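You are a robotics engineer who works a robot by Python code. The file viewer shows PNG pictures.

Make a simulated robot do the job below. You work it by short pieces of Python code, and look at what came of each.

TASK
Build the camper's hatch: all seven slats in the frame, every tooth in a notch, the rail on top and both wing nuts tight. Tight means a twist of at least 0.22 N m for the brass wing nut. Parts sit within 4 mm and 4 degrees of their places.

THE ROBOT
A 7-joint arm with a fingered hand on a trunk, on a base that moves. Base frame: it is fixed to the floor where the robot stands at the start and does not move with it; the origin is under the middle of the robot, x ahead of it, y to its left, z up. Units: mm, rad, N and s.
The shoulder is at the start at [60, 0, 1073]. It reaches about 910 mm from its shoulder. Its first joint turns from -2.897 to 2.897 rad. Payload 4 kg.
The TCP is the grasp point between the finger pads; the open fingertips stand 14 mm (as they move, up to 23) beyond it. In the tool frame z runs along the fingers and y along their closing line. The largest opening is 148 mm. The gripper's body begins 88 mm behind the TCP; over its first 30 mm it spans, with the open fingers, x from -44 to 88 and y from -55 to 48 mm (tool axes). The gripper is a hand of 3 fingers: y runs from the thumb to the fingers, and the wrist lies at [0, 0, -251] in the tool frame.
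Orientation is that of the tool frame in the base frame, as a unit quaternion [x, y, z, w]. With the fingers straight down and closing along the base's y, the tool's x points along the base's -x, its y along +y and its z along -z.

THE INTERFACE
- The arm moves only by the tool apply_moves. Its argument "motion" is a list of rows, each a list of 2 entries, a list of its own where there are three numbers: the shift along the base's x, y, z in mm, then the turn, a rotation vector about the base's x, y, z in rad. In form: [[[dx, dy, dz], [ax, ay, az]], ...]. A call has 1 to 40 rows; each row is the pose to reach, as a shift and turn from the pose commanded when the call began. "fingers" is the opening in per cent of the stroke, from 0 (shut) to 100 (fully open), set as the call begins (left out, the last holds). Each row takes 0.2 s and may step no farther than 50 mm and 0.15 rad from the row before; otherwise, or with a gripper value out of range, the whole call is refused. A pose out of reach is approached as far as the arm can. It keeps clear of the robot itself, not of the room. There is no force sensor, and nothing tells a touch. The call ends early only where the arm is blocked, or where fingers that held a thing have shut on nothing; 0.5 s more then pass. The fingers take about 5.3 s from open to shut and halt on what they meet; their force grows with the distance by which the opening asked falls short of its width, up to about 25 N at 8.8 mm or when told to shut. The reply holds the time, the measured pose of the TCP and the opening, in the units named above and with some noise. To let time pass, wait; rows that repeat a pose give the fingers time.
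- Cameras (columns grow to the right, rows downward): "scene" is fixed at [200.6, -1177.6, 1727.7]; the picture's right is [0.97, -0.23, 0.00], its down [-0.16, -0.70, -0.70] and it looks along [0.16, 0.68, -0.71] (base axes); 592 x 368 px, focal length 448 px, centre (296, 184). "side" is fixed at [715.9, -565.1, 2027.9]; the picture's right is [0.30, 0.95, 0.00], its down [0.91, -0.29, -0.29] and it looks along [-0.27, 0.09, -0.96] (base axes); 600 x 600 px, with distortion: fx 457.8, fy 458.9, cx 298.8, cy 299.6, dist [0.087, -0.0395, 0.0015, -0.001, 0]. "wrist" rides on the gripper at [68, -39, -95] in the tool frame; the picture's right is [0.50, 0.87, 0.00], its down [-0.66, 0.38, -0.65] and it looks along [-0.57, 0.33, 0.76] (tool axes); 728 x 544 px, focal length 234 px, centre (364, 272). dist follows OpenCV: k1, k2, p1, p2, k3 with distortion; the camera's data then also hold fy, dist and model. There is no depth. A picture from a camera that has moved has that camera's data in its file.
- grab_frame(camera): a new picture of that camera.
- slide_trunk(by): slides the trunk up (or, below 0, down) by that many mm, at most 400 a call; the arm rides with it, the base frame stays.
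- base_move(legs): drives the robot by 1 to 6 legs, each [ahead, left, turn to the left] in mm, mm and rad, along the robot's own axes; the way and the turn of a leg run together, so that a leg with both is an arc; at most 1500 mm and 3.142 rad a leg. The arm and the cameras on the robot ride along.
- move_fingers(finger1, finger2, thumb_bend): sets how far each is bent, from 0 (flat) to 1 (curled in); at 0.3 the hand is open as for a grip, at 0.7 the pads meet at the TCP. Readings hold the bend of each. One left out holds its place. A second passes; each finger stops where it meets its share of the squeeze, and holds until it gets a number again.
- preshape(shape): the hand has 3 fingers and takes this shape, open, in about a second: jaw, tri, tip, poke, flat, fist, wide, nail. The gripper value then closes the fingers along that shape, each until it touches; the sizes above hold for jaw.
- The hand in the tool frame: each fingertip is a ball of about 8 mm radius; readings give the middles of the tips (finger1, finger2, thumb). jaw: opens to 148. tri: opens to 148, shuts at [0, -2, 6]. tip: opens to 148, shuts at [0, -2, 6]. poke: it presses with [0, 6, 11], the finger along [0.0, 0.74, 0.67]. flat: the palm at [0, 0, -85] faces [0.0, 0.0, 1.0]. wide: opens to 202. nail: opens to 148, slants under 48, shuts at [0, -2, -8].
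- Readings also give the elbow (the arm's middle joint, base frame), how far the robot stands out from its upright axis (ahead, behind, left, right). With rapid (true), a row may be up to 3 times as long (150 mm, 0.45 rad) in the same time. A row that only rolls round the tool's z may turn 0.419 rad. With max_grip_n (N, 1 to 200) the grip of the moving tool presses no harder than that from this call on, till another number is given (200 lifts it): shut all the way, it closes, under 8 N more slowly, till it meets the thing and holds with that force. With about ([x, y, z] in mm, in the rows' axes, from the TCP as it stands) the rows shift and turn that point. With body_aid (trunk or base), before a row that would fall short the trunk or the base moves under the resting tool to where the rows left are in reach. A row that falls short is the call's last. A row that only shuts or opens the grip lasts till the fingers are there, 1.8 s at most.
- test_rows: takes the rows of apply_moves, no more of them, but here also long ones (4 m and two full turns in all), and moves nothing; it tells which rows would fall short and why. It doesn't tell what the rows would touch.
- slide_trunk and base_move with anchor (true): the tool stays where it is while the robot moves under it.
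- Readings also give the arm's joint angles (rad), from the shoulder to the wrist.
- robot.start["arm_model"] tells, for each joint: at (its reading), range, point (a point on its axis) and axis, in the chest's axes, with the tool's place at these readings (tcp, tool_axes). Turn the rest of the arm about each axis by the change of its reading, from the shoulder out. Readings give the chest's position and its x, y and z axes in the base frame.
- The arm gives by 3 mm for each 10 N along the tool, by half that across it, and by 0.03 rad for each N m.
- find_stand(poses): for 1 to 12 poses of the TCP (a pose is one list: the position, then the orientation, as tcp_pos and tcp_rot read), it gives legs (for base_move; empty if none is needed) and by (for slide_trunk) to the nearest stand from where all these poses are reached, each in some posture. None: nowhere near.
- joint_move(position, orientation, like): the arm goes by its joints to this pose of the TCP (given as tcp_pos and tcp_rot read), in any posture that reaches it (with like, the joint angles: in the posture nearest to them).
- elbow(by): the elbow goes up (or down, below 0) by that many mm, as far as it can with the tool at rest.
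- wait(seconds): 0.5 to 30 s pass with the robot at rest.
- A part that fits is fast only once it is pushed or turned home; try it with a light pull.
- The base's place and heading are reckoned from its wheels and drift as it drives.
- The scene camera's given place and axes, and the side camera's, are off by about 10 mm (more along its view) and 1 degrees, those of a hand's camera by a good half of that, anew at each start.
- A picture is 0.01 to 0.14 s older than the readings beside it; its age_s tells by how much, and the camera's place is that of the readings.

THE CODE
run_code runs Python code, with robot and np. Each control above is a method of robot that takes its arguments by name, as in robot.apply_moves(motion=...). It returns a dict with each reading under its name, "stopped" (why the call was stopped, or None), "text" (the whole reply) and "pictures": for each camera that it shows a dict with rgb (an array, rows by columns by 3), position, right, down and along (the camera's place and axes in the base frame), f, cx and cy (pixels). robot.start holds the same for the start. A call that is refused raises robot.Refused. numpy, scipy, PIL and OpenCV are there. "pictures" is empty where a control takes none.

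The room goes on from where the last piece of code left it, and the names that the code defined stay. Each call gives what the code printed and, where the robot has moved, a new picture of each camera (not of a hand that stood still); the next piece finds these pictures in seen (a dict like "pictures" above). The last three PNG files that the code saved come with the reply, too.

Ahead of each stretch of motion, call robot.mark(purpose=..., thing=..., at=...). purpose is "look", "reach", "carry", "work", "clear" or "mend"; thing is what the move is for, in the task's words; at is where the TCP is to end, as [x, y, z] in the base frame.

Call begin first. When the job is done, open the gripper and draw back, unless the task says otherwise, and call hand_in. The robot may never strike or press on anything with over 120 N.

Request:
begin()

```text
The code runs in /workdir/runs/start0.
time: 0.0
tcp_pos: [238.8, -218.5, 1201.0]
tcp_rot: [0.001, 1.0, 0.0, 0.0]
opening: 147.8
shape: jaw
bend: [0.3, 0.3, 0.3]
fingertips: [[70.8, 40.6, 5.8], [-71.0, 40.6, 6.2], [-0.2, -82.1, 5.6]]
joint angles: [-0.272, -0.394, -0.798, 1.778, -0.279, 1.644, -2.077]
elbow: [-35.2, -55.5, 1393.8]
trunk travel left (down, up): [-508.0, 82.0]
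robot x, y, heading: [-0.8, 1.6, 0.006]
stands out: [323.0, 285.0, 343.0, 309.0]
chest position: [1.0, 1.0, 1073.7]
chest axes: [[1.0, 0.0, 0.0], [0.0, 1.0, 0.0], [0.0, 0.0, 1.0]]
at 0 s; pictures: scene, wrist, side
```

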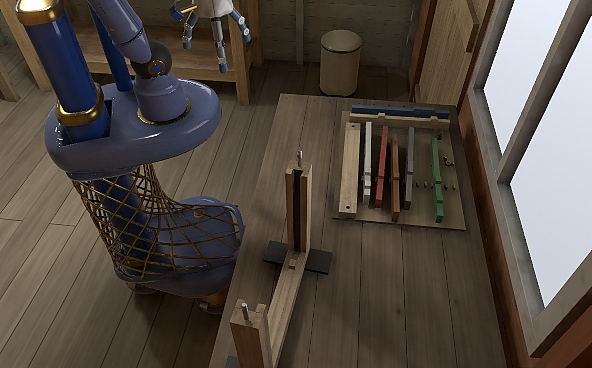

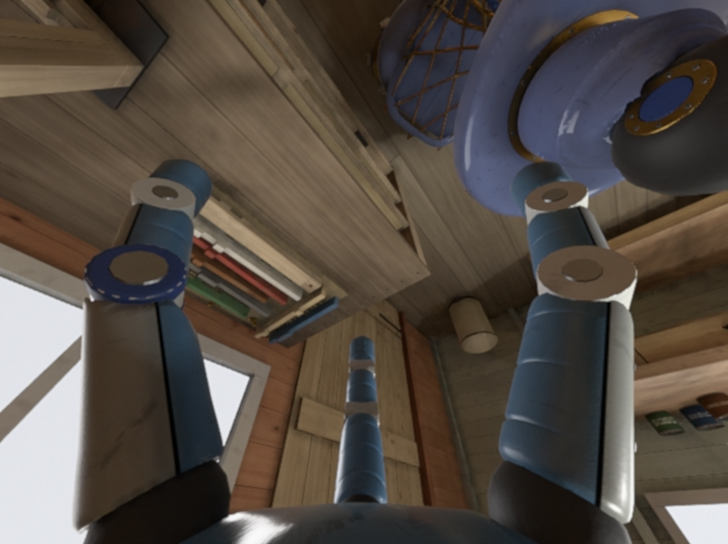

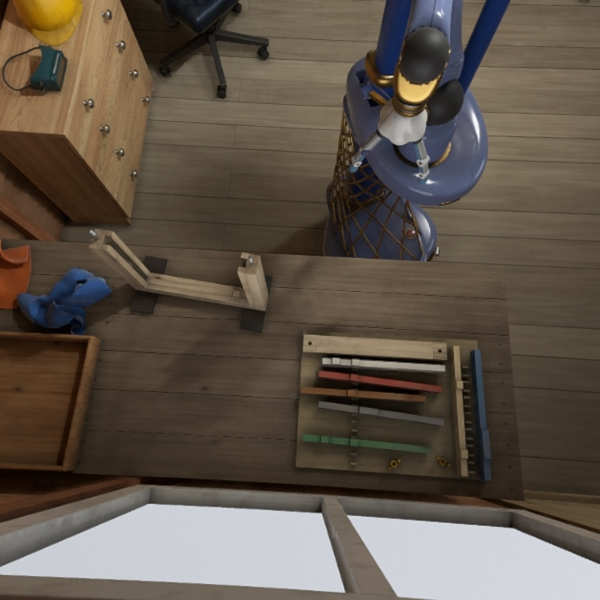

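```python
from PIL import Image
import cv2, json, os
print(robot.start.keys())
print(robot.start['text'])
print(robot.start['arm_model'])
P=robot.start['pictures']
for k,v in P.items():
    print(k,{a:b for a,b in v.items() if a!='rgb'})
def crop(img,box,s,name):
    x0,y0,x1,y1=box
    im=cv2.resize(np.ascontiguousarray(img[y0:y1,x0:x1]),None,fx=s,fy=s,interpolation=cv2.INTER_CUBIC)
    Image.fromarray(im).save(name)
crop(P['side']['rgb'],(280,320,510,500),5,'a.png')
crop(P['scene']['rgb'],(320,90,480,240),7,'b.png')
crop(P['side']['rgb'],(80,215,290,345),5,'c.png')
print([m for m in dir(robot) if not m.startswith('_')])
```

```text
dict_keys(['stopped', 'text', 'time', 'tcp_pos', 'tcp_rot', 'opening', 'shape', 'bend', 'fingertips', 'joint angles', 'elbow', 'trunk travel left (down, up)', 'robot x, y, heading', 'stands out', 'chest position', 'chest axes', 'pictures', 'arm_model'])
time: 0.0
tcp_pos: [238.8, -218.5, 1201.0]
tcp_rot: [0.001, 1.0, 0.0, 0.0]
opening: 147.8
shape: jaw
bend: [0.3, 0.3, 0.3]
fingertips: [[70.8, 40.6, 5.8], [-71.0, 40.6, 6.2], [-0.2, -82.1, 5.6]]
joint angles: [-0.272, -0.394, -0.798, 1.778, -0.279, 1.644, -2.077]
elbow: [-35.2, -55.5, 1393.8]
trunk travel left (down, up): [-508.0, 82.0]
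robot x, y, heading: [-0.8, 1.6, 0.006]
stands out: [323.0, 285.0, 343.0, 309.0]
chest position: [1.0, 1.0, 1073.7]
chest axes: [[1.0, 0.0, 0.0], [0.0, 1.0, 0.0], [0.0, 0.0, 1.0]]
{'at': [-0.27279, -0.39462, -0.79814, 1.77814, -0.2796, 1.64358, -2.07694], 'range': [[-2.86234, 2.86234], [-1.46608, 2.05949], [-2.56563, 2.56563], [0.03491, 2.56563], [-2.86234, 2.86234], [-2.00713, 2.00713], [-3.00197, 3.00197]], 'point': [[60.0, 0.0, -161.7], [60.0, 0.0, 0.2], [22.7, -10.5, 93.4], [-34.9, -53.7, 320.7], [48.3, -111.4, 363.2], [240.1, -217.7, 379.2], [240.1, -217.7, 309.2]], 'axis': [[0.0, 0.0, -1.0], [-0.2694, 0.963, 0.0], [-0.3702, -0.1036, 0.9232], [0.4486, 0.8503, 0.2753], [0.8722, -0.4837, 0.0725], [0.4849, 0.8745, 0.0], [-0.0002, 0.0001, -1.0]], 'slides': [False, False, False, False, False, False, False], 'tcp': [240.1, -217.7, 128.5], 'tool_axes': [[-1.0, 0.0001, 0.0002], [0.0001, 1.0, 0.0001], [-0.0002, 0.0001, -1.0]]}
scene {'position': array([  200.6, -1177.6,  1727.7]), 'right': array([ 0.9741, -0.2263,  0.    ]), 'down': array([-0.1618, -0.6965, -0.6991]), 'along': array([ 0.1582,  0.681 , -0.715 ]), 'f': 447.7, 'cx': 296.0, 'cy': 184.0, 'age_s': 0.066}
wrist {'position': array([ 171.6, -256.6, 1297.7]), 'right': array([-4.996e-01,  8.663e-01,  6.000e-04]), 'down': array([0.6559, 0.3778, 0.6536]), 'along': array([ 0.5659,  0.3269, -0.7569]), 'f': 234.0, 'cx': 364.0, 'cy': 272.0, 'age_s': 0.049}
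side {'position': array([ 715.9, -565.1, 2027.9]), 'right': array([0.3013, 0.9535, 0.    ]), 'down': array([ 0.9133, -0.2886, -0.2873]), 'along': array([-0.274 ,  0.0866, -0.9578]), 'f': 457.8, 'cx': 298.8, 'cy': 299.6, 'fy': 458.9, 'dist': array([ 0.087 , -0.0395,  0.0015, -0.001 ,  0.    ]), 'model': 'radial', 'age_s': 0.065}
['Refused', 'start']
at 0 s; pictures: a.png, b.png, c.png
```

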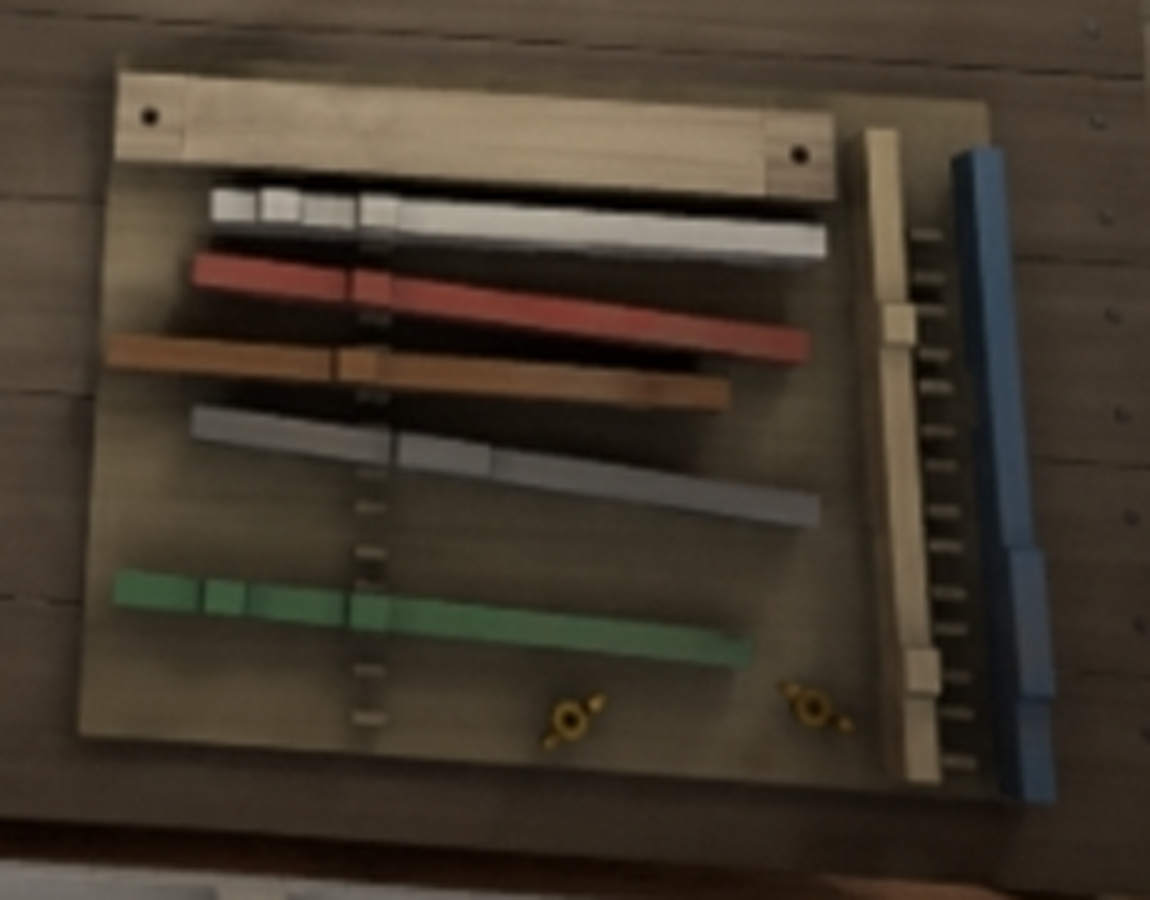

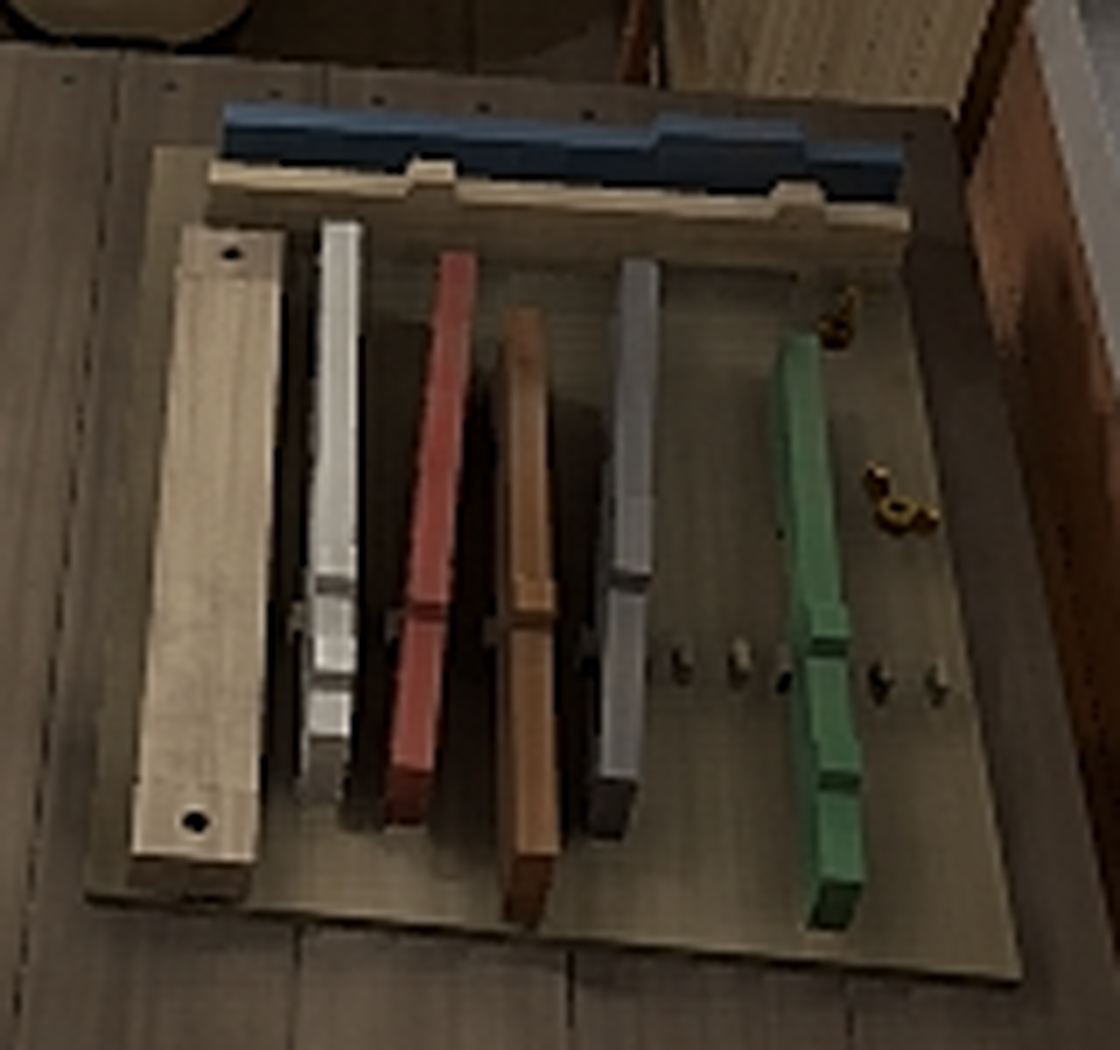

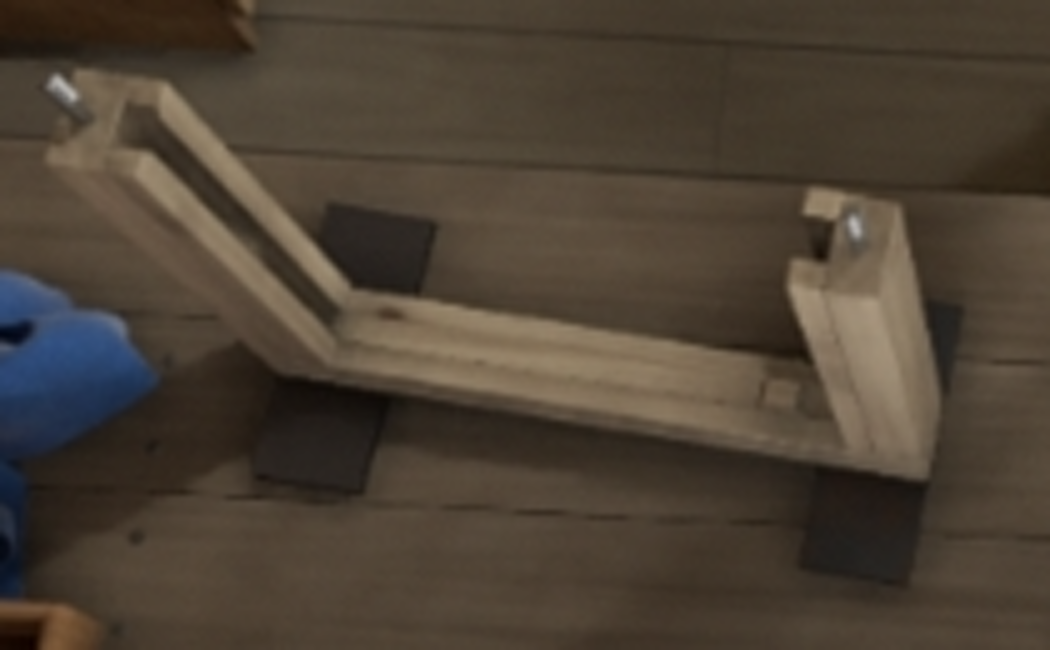

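```python
def grab(cam,n=1):
    acc=None
    for i in range(n):
        r=robot.grab_frame(camera=cam)
        p=r['pictures'][cam]
        a=p['rgb'].astype(np.float32)
        acc=a if acc is None else acc+a
    q=dict(p); q['rgb']=acc/n
    q['r']={k:v for k,v in r.items() if k!='pictures'}
    return q
S0=grab('scene',16); D0=grab('side',16); W0=grab('wrist',8)
print(S0['r'])
def crop(img,box,s,name,gamma=1.0,gain=1.0,grid=0):
    x0,y0,x1,y1=box
    im=cv2.resize(np.ascontiguousarray(img[y0:y1,x0:x1]).astype(np.float32),None,fx=s,fy=s,interpolation=cv2.INTER_CUBIC)
    im=(np.clip(im*gain/255,0,1)**gamma*255).astype(np.uint8)
    if grid:
        for x in range((x0//grid+1)*grid,x1,grid):
            X=int((x-x0+0.5)*s); cv2.line(im,(X,0),(X,8),(255,255,0),1); cv2.putText(im,str(x),(X-12,20),0,0.4,(255,255,0),1)
        for y in range((y0//grid+1)*grid,y1,grid):
            Y=int((y-y0+0.5)*s); cv2.line(im,(0,Y),(8,Y),(255,255,0),1); cv2.putText(im,str(y),(10,Y+4),0,0.4,(255,255,0),1)
    if name: Image.fromarray(im).save(name)
    return im
crop(S0['rgb'],(320,90,480,240),7,'b.png',0.6)
crop(S0['rgb'],(210,135,350,368),5,'c.png',0.7)
crop(W0['rgb'],(170,180,370,360),6,'a.png',0.7)
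```

```text
{'stopped': None, 'text': 'taken', 'taken': ''}
at 0 s; pictures: b.png, c.png, a.png
```

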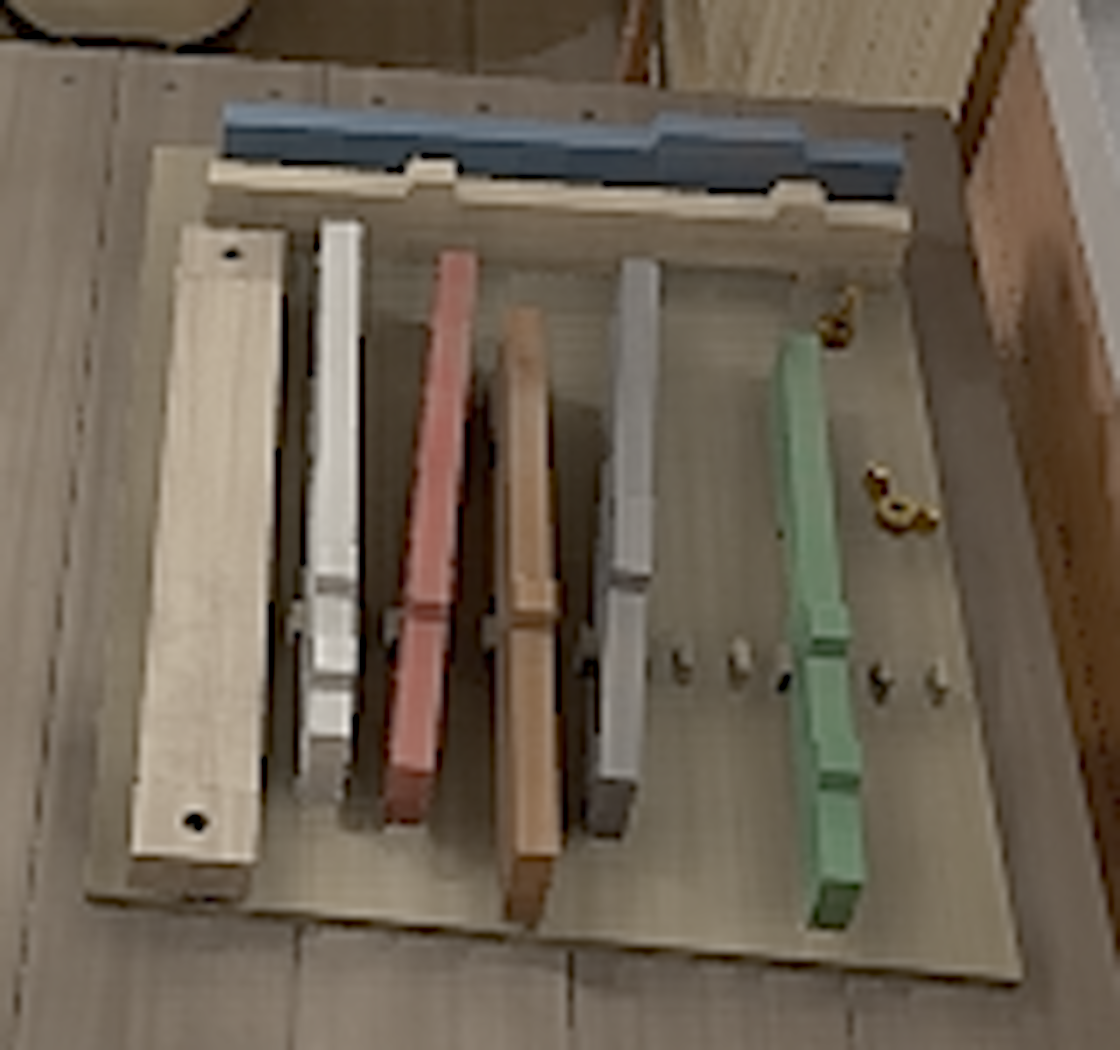

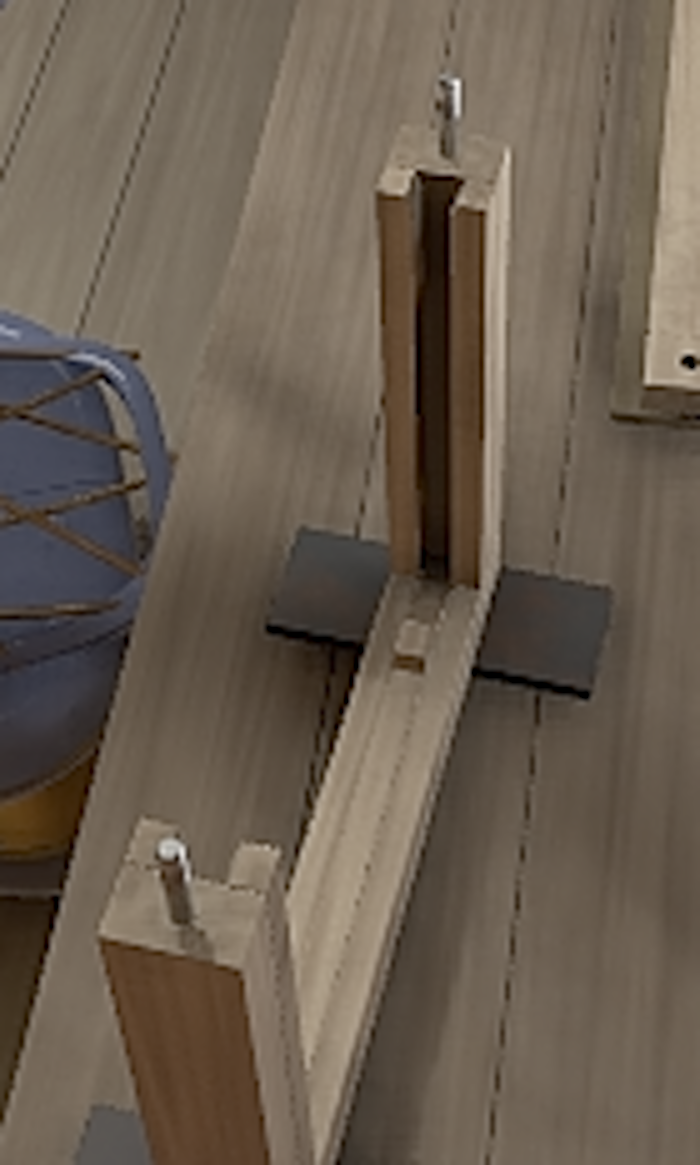

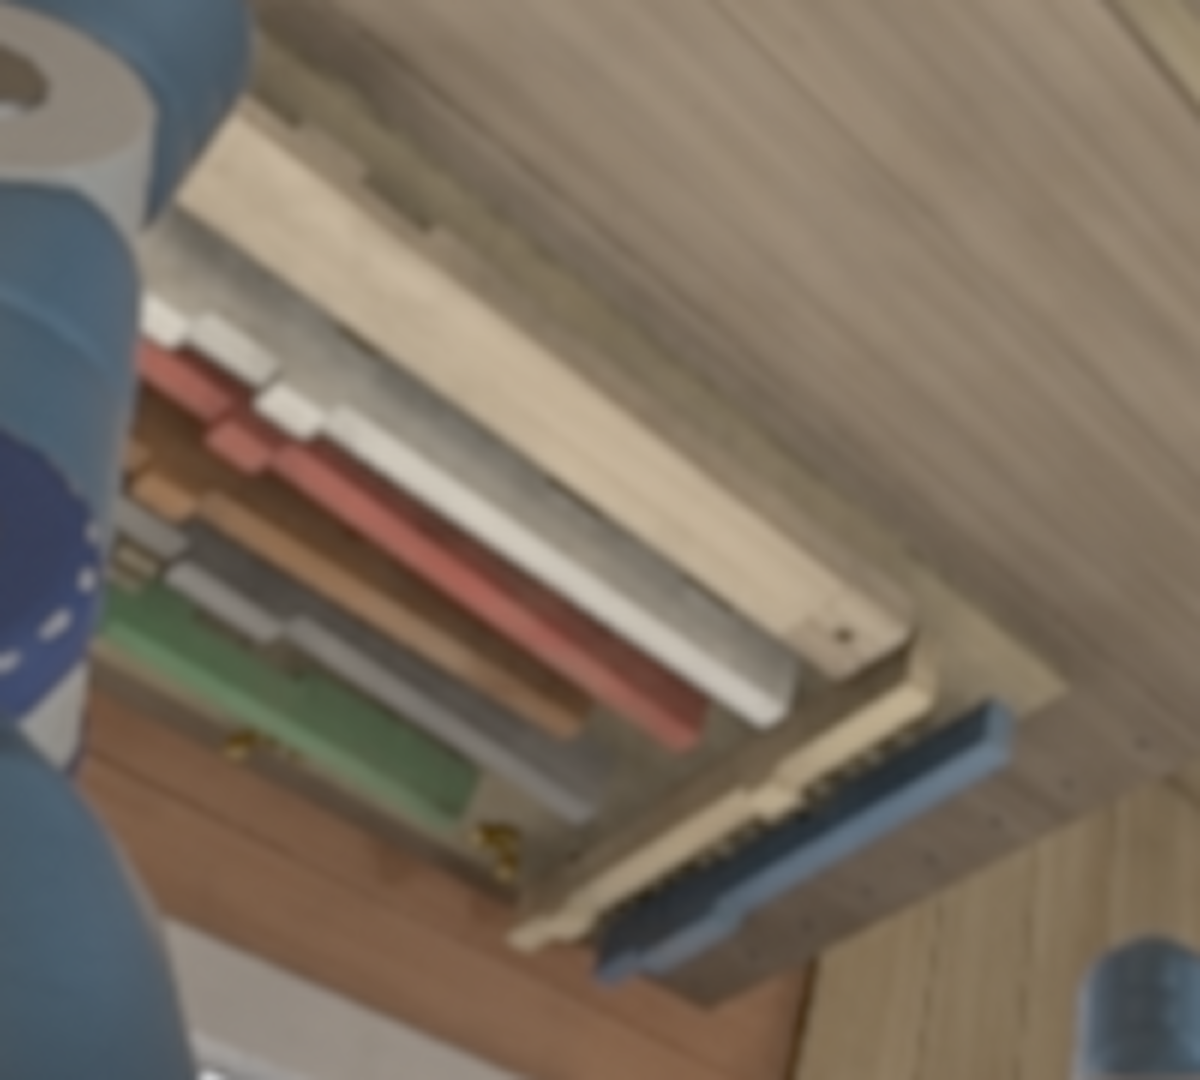

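```python
from scipy.spatial.transform import Rotation as Rot
from scipy.optimize import least_squares
np.set_printoptions(precision=2,suppress=True,linewidth=160)
def camR(c): return np.array([c['right'],c['down'],c['along']],float)
def proj(c,X):
    X=np.atleast_2d(np.array(X,float)); q=(X-c['position'])@camR(c).T
    x=q[:,0]/q[:,2]; y=q[:,1]/q[:,2]
    if 'dist' in c:
        k1,k2,p1,p2,k3=c['dist']; r2=x*x+y*y; g=1+k1*r2+k2*r2*r2+k3*r2**3
        x,y=x*g+2*p1*x*y+p2*(r2+2*x*x), y*g+p1*(r2+2*y*y)+2*p2*x*y
    return np.stack([c['f']*x+c['cx'],c.get('fy',c['f'])*y+c['cy']],1)
def ray(c,uv):
    x=(uv[0]-c['cx'])/c['f']; y=(uv[1]-c['cy'])/c.get('fy',c['f'])
    if 'dist' in c:
        x,y=cv2.undistortPoints(np.array([[[x,y]]],float),np.eye(3),np.array(c['dist']))[0,0]
    d=np.array([x,y,1.])@camR(c); return d/np.linalg.norm(d)
def onz(c,uv,z):
    d=ray(c,uv); return c['position']+d*(z-c['position'][2])/d[2]
def tri(obs):
    A=np.zeros((3,3));b=np.zeros(3)
    for c,uv in obs:
        d=ray(c,uv);M=np.eye(3)-np.outer(d,d);A+=M;b+=M@c['position']
    X=np.linalg.solve(A,b)
    return X,[np.linalg.norm(np.cross(X-c['position'],ray(c,uv))) for c,uv in obs]
sd=lambda X,Y:(280+X/5,320+Y/5); sc=lambda X,Y:(320+X/7,90+Y/7)
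sd2=lambda X,Y:(80+X/5,215+Y/5); sc2=lambda X,Y:(210+X/5,135+Y/5)
wr=lambda X,Y:(170+X/6,180+Y/6)
pts={
'railholeA':(sd(150,117),sc(195,822),None),
'railholeB':(sd(799,155),sc(232,253),wr(843,635)),
'matA':(sd(80,735),sc(1020,975),None),
'matB':(sd(987,102),sc(155,148),wr(1068,688)),
'nut1':(sd(570,719),sc(897,508),None),
'whiteA':(sd(211,204),sc(329,735),None),
'whiteB':(sd(826,241),sc(342,223),wr(770,716)),
'redA':(sd(194,268),sc(412,768),None),
'redB':(sd(808,347),sc(459,253),wr(688,742)),
'brownA':(sd(108,349),sc(535,853),None),
'brownB':(sd(729,395),sc(524,309),wr(575,730)),
'greyA':(sd(192,421),sc(618,778),None),
'greyB':(sd(819,511),sc(642,260),wr(588,812)),
'greenA':(sd(114,587),sc(841,880),None),
'greenB':(sd(752,652),sc(802,335),wr(452,820)),
'pineA':(sd(881,129),sc(210,172),wr(925,697)),
'pineB':(sd(924,781),sc(909,219),wr(515,945)),
'blueA':(sd(987,149),sc(224,114),wr(1003,755)),
'blueB':(sd(1038,802),sc(904,155),wr(603,975)),
'studB':(sd2(853,217),sc2(449,79),None),
'studA':(sd2(55,84),sc2(170,850),None),
'silltooth':(sd2(781,393),sc2(412,637),None),
'footB1':(sd2(908,583),sc2(612,590),None),
'footB2':(sd2(803,567),sc2(590,690),None),
'footB3':(sd2(962,308),sc2(300,528),None),
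}
for k,(a,b,w) in pts.items():
    X,e=tri([(D0,a),(S0,b)]); s=''
    if w: X2,e2=tri([(D0,a),(S0,b),(W0,w)]); s=f'{X2} {np.array(e2)}'
    print(k,X,np.array(e),s)
```

```text
railholeA [ 503.04 -467.26  863.6 ] [0.78 0.78] 
railholeB [ 619.58 -158.41  868.27] [2.2 2.2] [ 617.71 -158.63  861.53] [3.35 6.61 8.51]
matA [ 774.42 -590.02  846.9 ] [1.1 1.1] 
matB [620.46 -47.35 844.82] [2.19 2.19] [619.02 -47.79 838.83] [3.18 6.22 8.14]
nut1 [ 836.21 -364.69  857.52] [1.44 1.44] 
whiteA [ 557.57 -453.22  882.47] [0.82 0.82] 
whiteB [ 664.62 -168.44  884.63] [1.9 1.9] [ 662.72 -170.65  879.63] [4.16 6.29 9.34]
redA [ 584.36 -470.75  876.45] [0.94 0.94] 
redB [ 709.14 -195.64  880.95] [2.29 2.29] [ 707.51 -196.19  873.07] [3.77 7.62 9.98]
brownA [ 609.8  -524.01  882.33] [0.77 0.77] 
brownB [ 719.3  -242.44  885.44] [2.03 2.03] [ 717.56 -243.54  878.52] [3.79 7.04 9.55]
greyA [ 654.4  -495.08  879.67] [0.97 0.97] 
greyB [ 781.41 -222.38  884.99] [2.07 2.07] [ 780.34 -222.2   874.87] [ 3.57  8.72 11.06]
greenA [ 715.57 -554.36  873.98] [1.17 1.17] 
greenB [ 831.67 -275.72  877.42] [1.47 1.47] [ 830.25 -277.05  868.15] [ 4.32  8.7  12.11]
pineA [ 620.61 -119.83  883.76] [2.3 2.3] [ 619.37 -118.12  876.18] [2.51 6.21 6.8 ]
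pineB [ 903.77 -225.05  887.83] [1.86 1.86] [ 903.37 -225.9   879.04] [ 3.83  8.09 10.94]
blueA [644.41 -70.54 876.23] [2.82 2.82] [643.54 -68.95 869.36] [2.78 6.01 6.23]
blueB [ 926.71 -177.83  883.82] [2.49 2.49] [ 927.81 -175.93  870.05] [ 3.44 10.57 12.62]
studB [ 354.08 -553.15 1160.15] [1.06 1.06] 
studA [ 200.8  -848.06 1154.76] [0.81 0.81] 
silltooth [ 323.65 -612.68  884.05] [0.14 0.14] 
footB1 [ 430.2  -578.16  839.25] [0.23 0.23] 
footB2 [ 404.65 -628.96  837.47] [0.11 0.11] 
footB3 [ 290.63 -506.85  838.38] [0.22 0.22]
at 0 s; pictures: none, as the robot has not moved
```

```python
def rect(c,o,ex,ey,w,h,s):
    xs=(np.arange(int(w*s))+0.5)/s; ys=(np.arange(int(h*s))+0.5)/s
    G=np.array(o)[None,None]+xs[None,:,None]*np.array(ex)+ys[:,None,None]*np.array(ey)
    uv=proj(c,G.reshape(-1,3)).reshape(len(ys),len(xs),2).astype(np.float32)-0.5
    return cv2.remap(c['rgb'].astype(np.float32),uv[...,0],uv[...,1],cv2.INTER_CUBIC)
def save(im,name,g=0.7): Image.fromarray((np.clip(im/255,0,1)**g*255).astype(np.uint8)).save(name)
T={k:tri([(D0,a),(S0,b)])[0] for k,(a,b,w) in pts.items()}
rows=[]
for n in ['white','red','brown','grey','green','pine','blue']:
    A,B=T[n+'A'],T[n+'B']; m=(A+B)/2; e=(B-A); L=np.linalg.norm(e); e[2]=0; e/=np.linalg.norm(e); f=np.cross(e,[0,0,1.])
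    print(n,m,L,np.degrees(np.arctan2(e[1],e[0])))
    im=rect(D0,m-170*e-17*f+[0,0,8],e,f,340,34,4)
    for t in range(-160,161,10):
        X=int((t+170)*4); cv2.line(im,(X,0),(X,14 if t%50==0 else 7),(255,255,0),1)
        if t%50==0: cv2.putText(im,str(t),(X-12,28),0,0.45,(255,255,0),1)
    rows.append(im)
save(np.vstack(rows),'a.png')
im=rect(D0,[-300,-1400,835],[0,1,0],[1,0,0],1800,1400,0.7)
save(im,'b.png')
for uv in [(0,239),(250,252),(502,265),(524,498),(80,476)]: print(onz(D0,uv,835))
```

```text
white [ 611.09 -310.83  883.55] 304.2470355434123 69.39792158626649
red [ 646.75 -333.19  878.7 ] 302.1248578918979 65.60155683546816
brown [ 664.55 -383.22  883.88] 302.1314248682791 68.74967393126732
grey [ 717.91 -358.73  882.33] 300.874514176664 65.02766297469368
green [ 773.62 -415.04  875.7 ] 301.8801716164354 67.38035551373488
pine [ 762.19 -172.44  885.79] 302.10126993122077 -20.383800847100037
blue [ 785.56 -124.19  880.03] 302.0940686798781 -20.810736775558798
[  -38.55 -1186.78   835.  ]
[ 200.91 -545.75  835.  ]
[448.03 104.35 835.  ]
[996.13 -98.6  835.  ]
[  634.21 -1084.95   835.  ]
at 0 s; pictures: a.png, b.png
```

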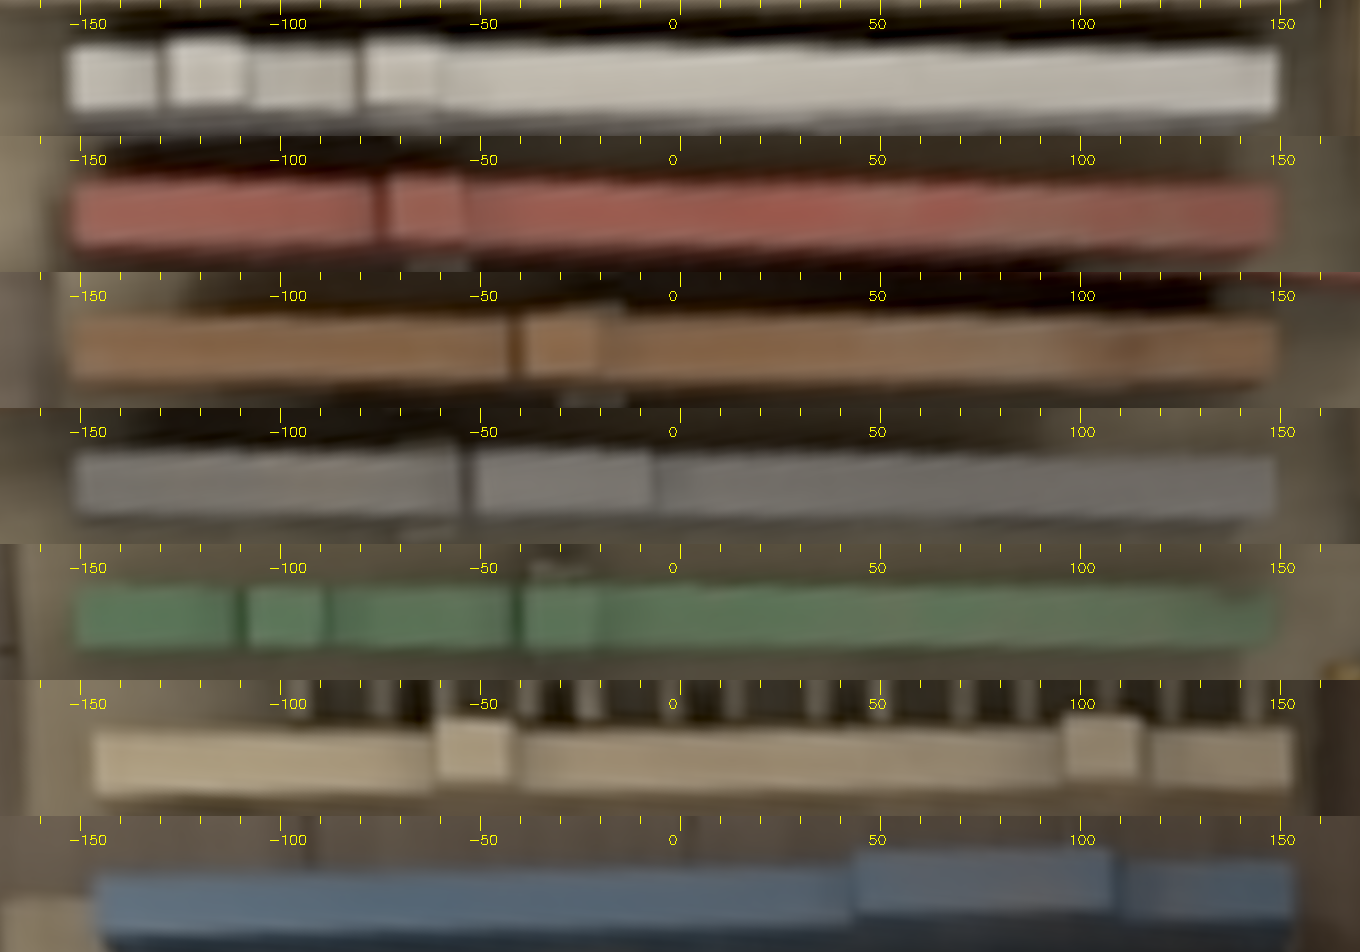

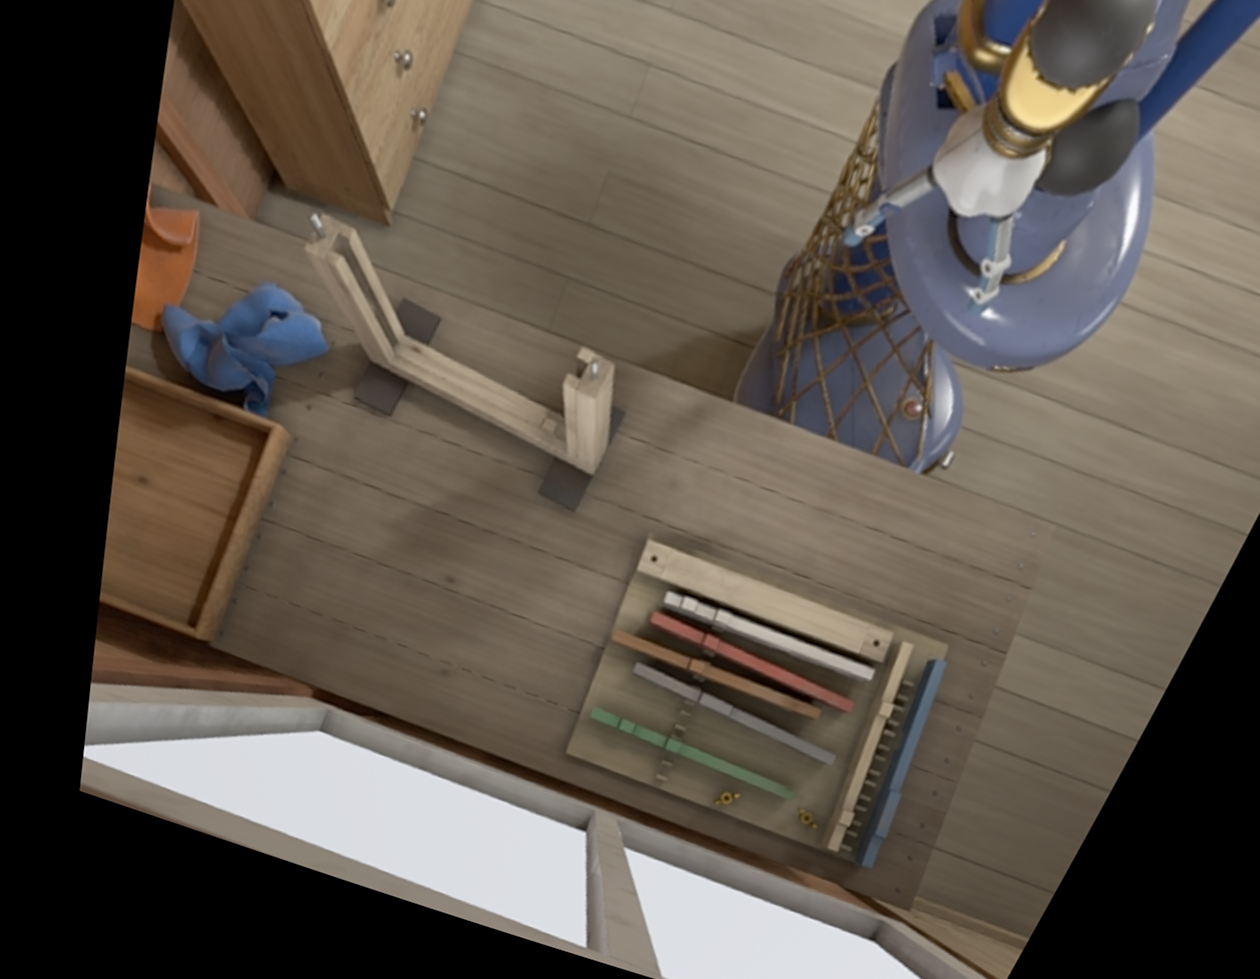

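```python
# refine the wrist camera of the start onto the triangulated points (only to rectify)
def movecam(c,p):
    q=dict(c); R=camR(c)@Rot.from_rotvec(p[3:6]).as_matrix().T
    q['position']=np.array(c['position'])+p[:3]; q['right'],q['down'],q['along']=R; return q
ks=[k for k in pts if pts[k][2]]
f=lambda p:np.r_[(proj(movecam(W0,p),[T[k] for k in ks])-np.array([pts[k][2] for k in ks])).ravel(),p[:3]/20,p[3:]/0.02]
s=least_squares(f,np.zeros(6)); print(s.x,s.fun.std()); W0r=movecam(W0,s.x)
def sideface(c,A,B,half=8,top=15,h=65,s=4,L=170):
    m=(A+B)/2; e=(B-A); e[2]=0; e/=np.linalg.norm(e); f=np.cross(e,[0,0,1.])
    if (c['position']-m)@f<0: f=-f
    im=rect(c,m-L*e+half*f+[0,0,top],e,[0,0,-1],2*L,h,s)
    for t in range(-160,161,10):
        X=int((t+L)*s); H=im.shape[0]; cv2.line(im,(X,H),(X,H-(14 if t%50==0 else 7)),(255,255,0),1)
        if t%50==0: cv2.putText(im,str(t),(X-12,H-18),0,0.45,(255,255,0),1)
    return im
rows=[sideface(W0r,T['railholeA'],T['railholeB'],22,5,45)]
for n in ['white','red','green']: rows.append(sideface(W0r,T[n+'A'],T[n+'B']))
save(np.vstack(rows),'a.png',0.55)
rows=[]
for n in ['pine','blue']:
  for c in (S0,D0): rows.append(sideface(c,T[n+'A'],T[n+'B']))
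save(np.vstack(rows)*1.5,'b.png',0.6)
```

```text
[-0.72  5.36 -2.22 -0.01 -0.02  0.01] 0.5796669696979263
at 0 s; pictures: a.png, b.png
```

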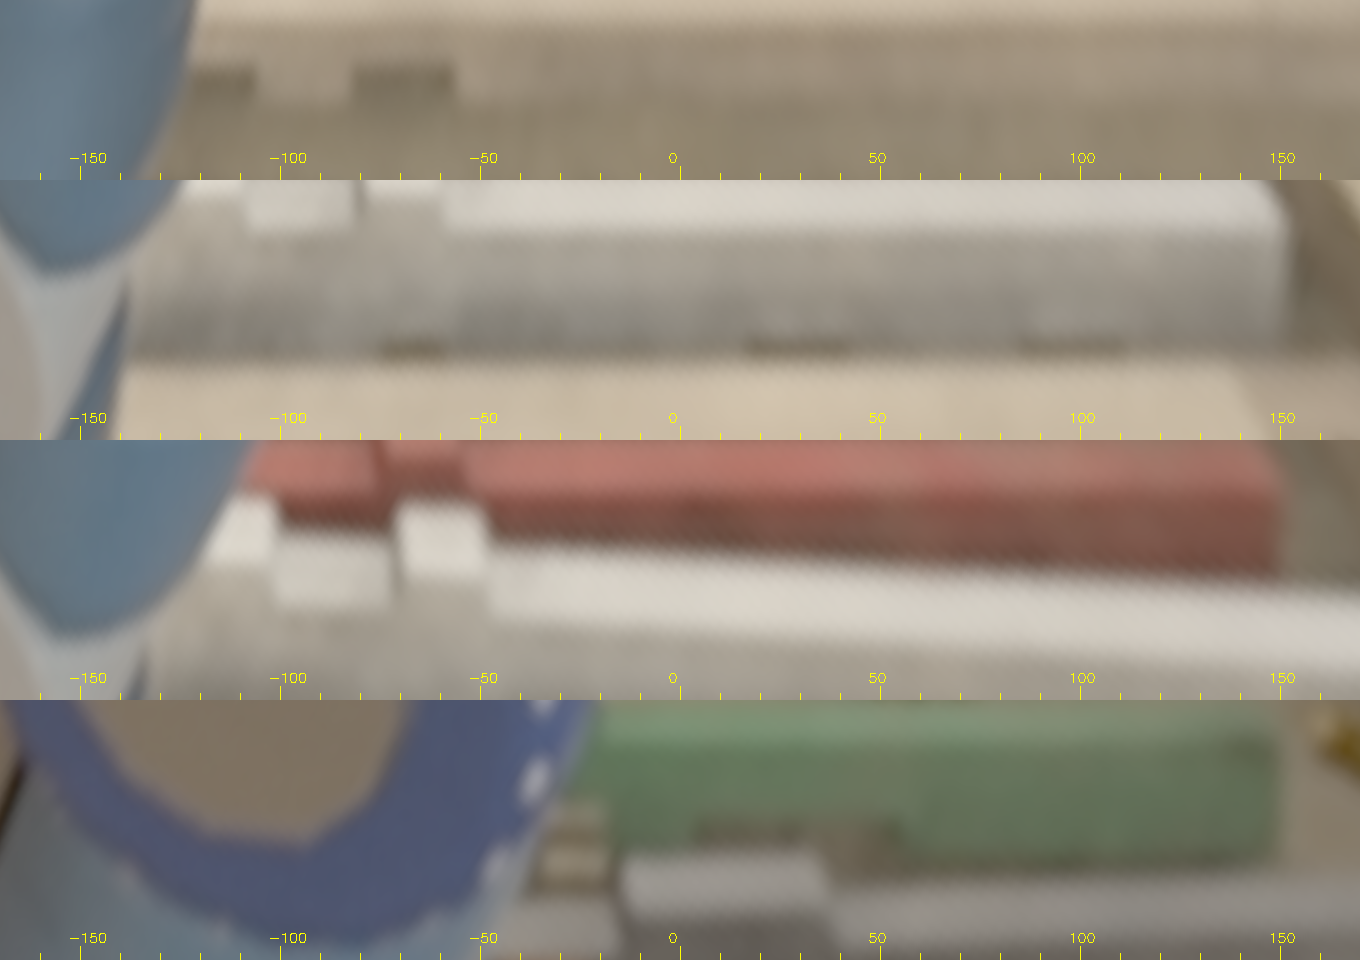

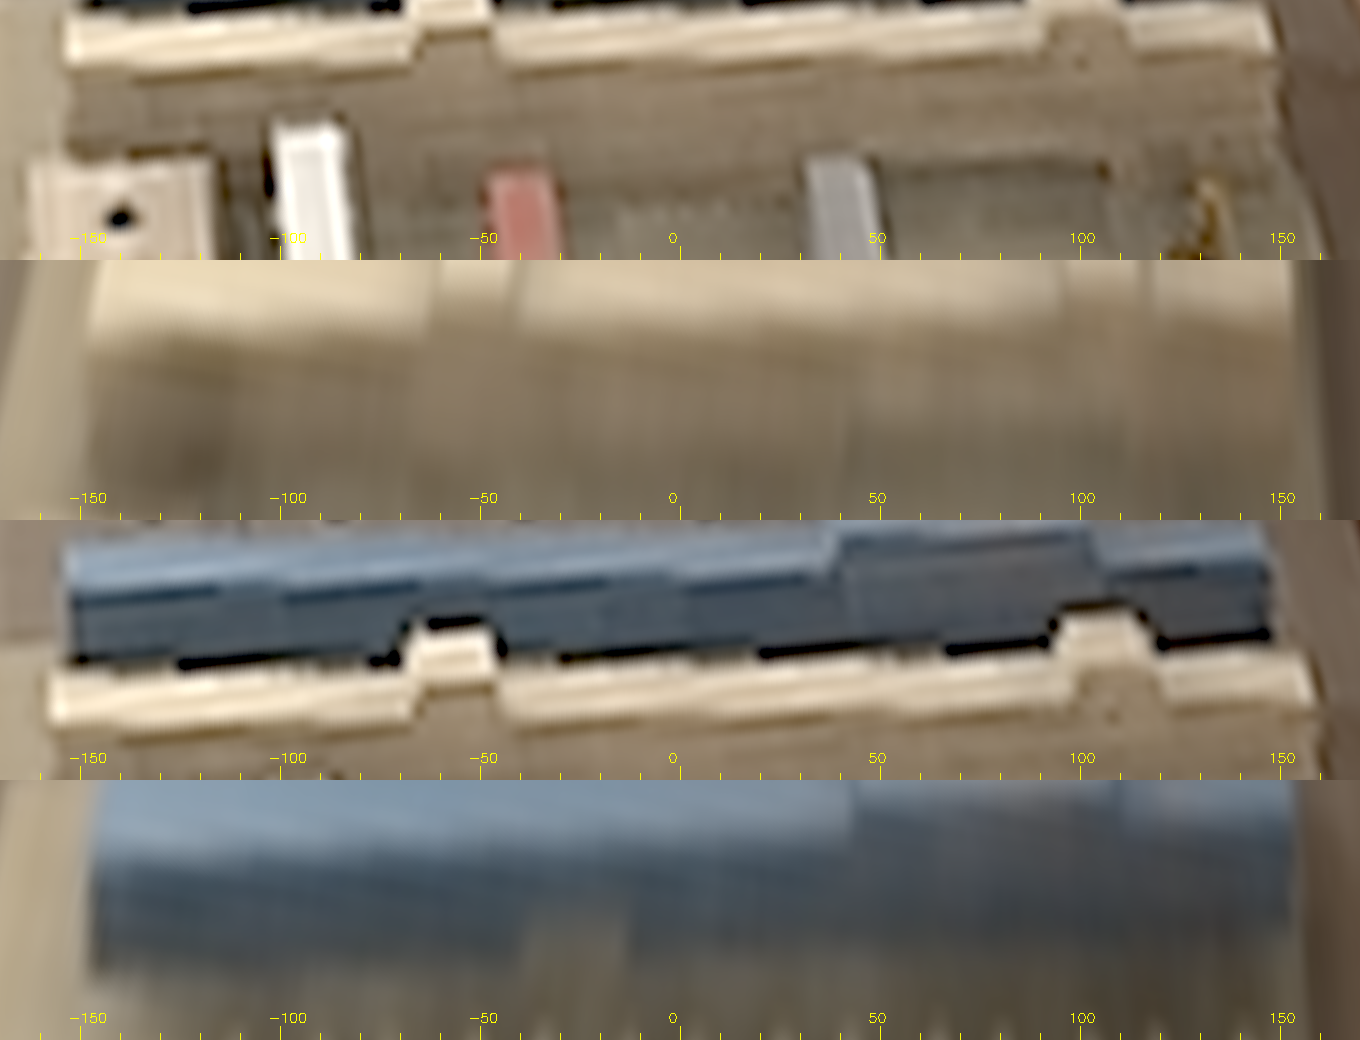

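```python
S0=grab('scene',48); D0=grab('side',48)
for n,fn in zip(['red','brown','grey'],'abc'):
    rows=[]
    A,B=T[n+'A'],T[n+'B']
    for c in (S0,D0): rows.append(sideface(c,A,B,top=30,h=110))
    rows.append(sideface(W0r,A,B,top=10,h=60))
    save(np.vstack(rows)*2.0,fn+'.png',0.55)
```

```text
at 0 s; pictures: a.png, b.png, c.png
```

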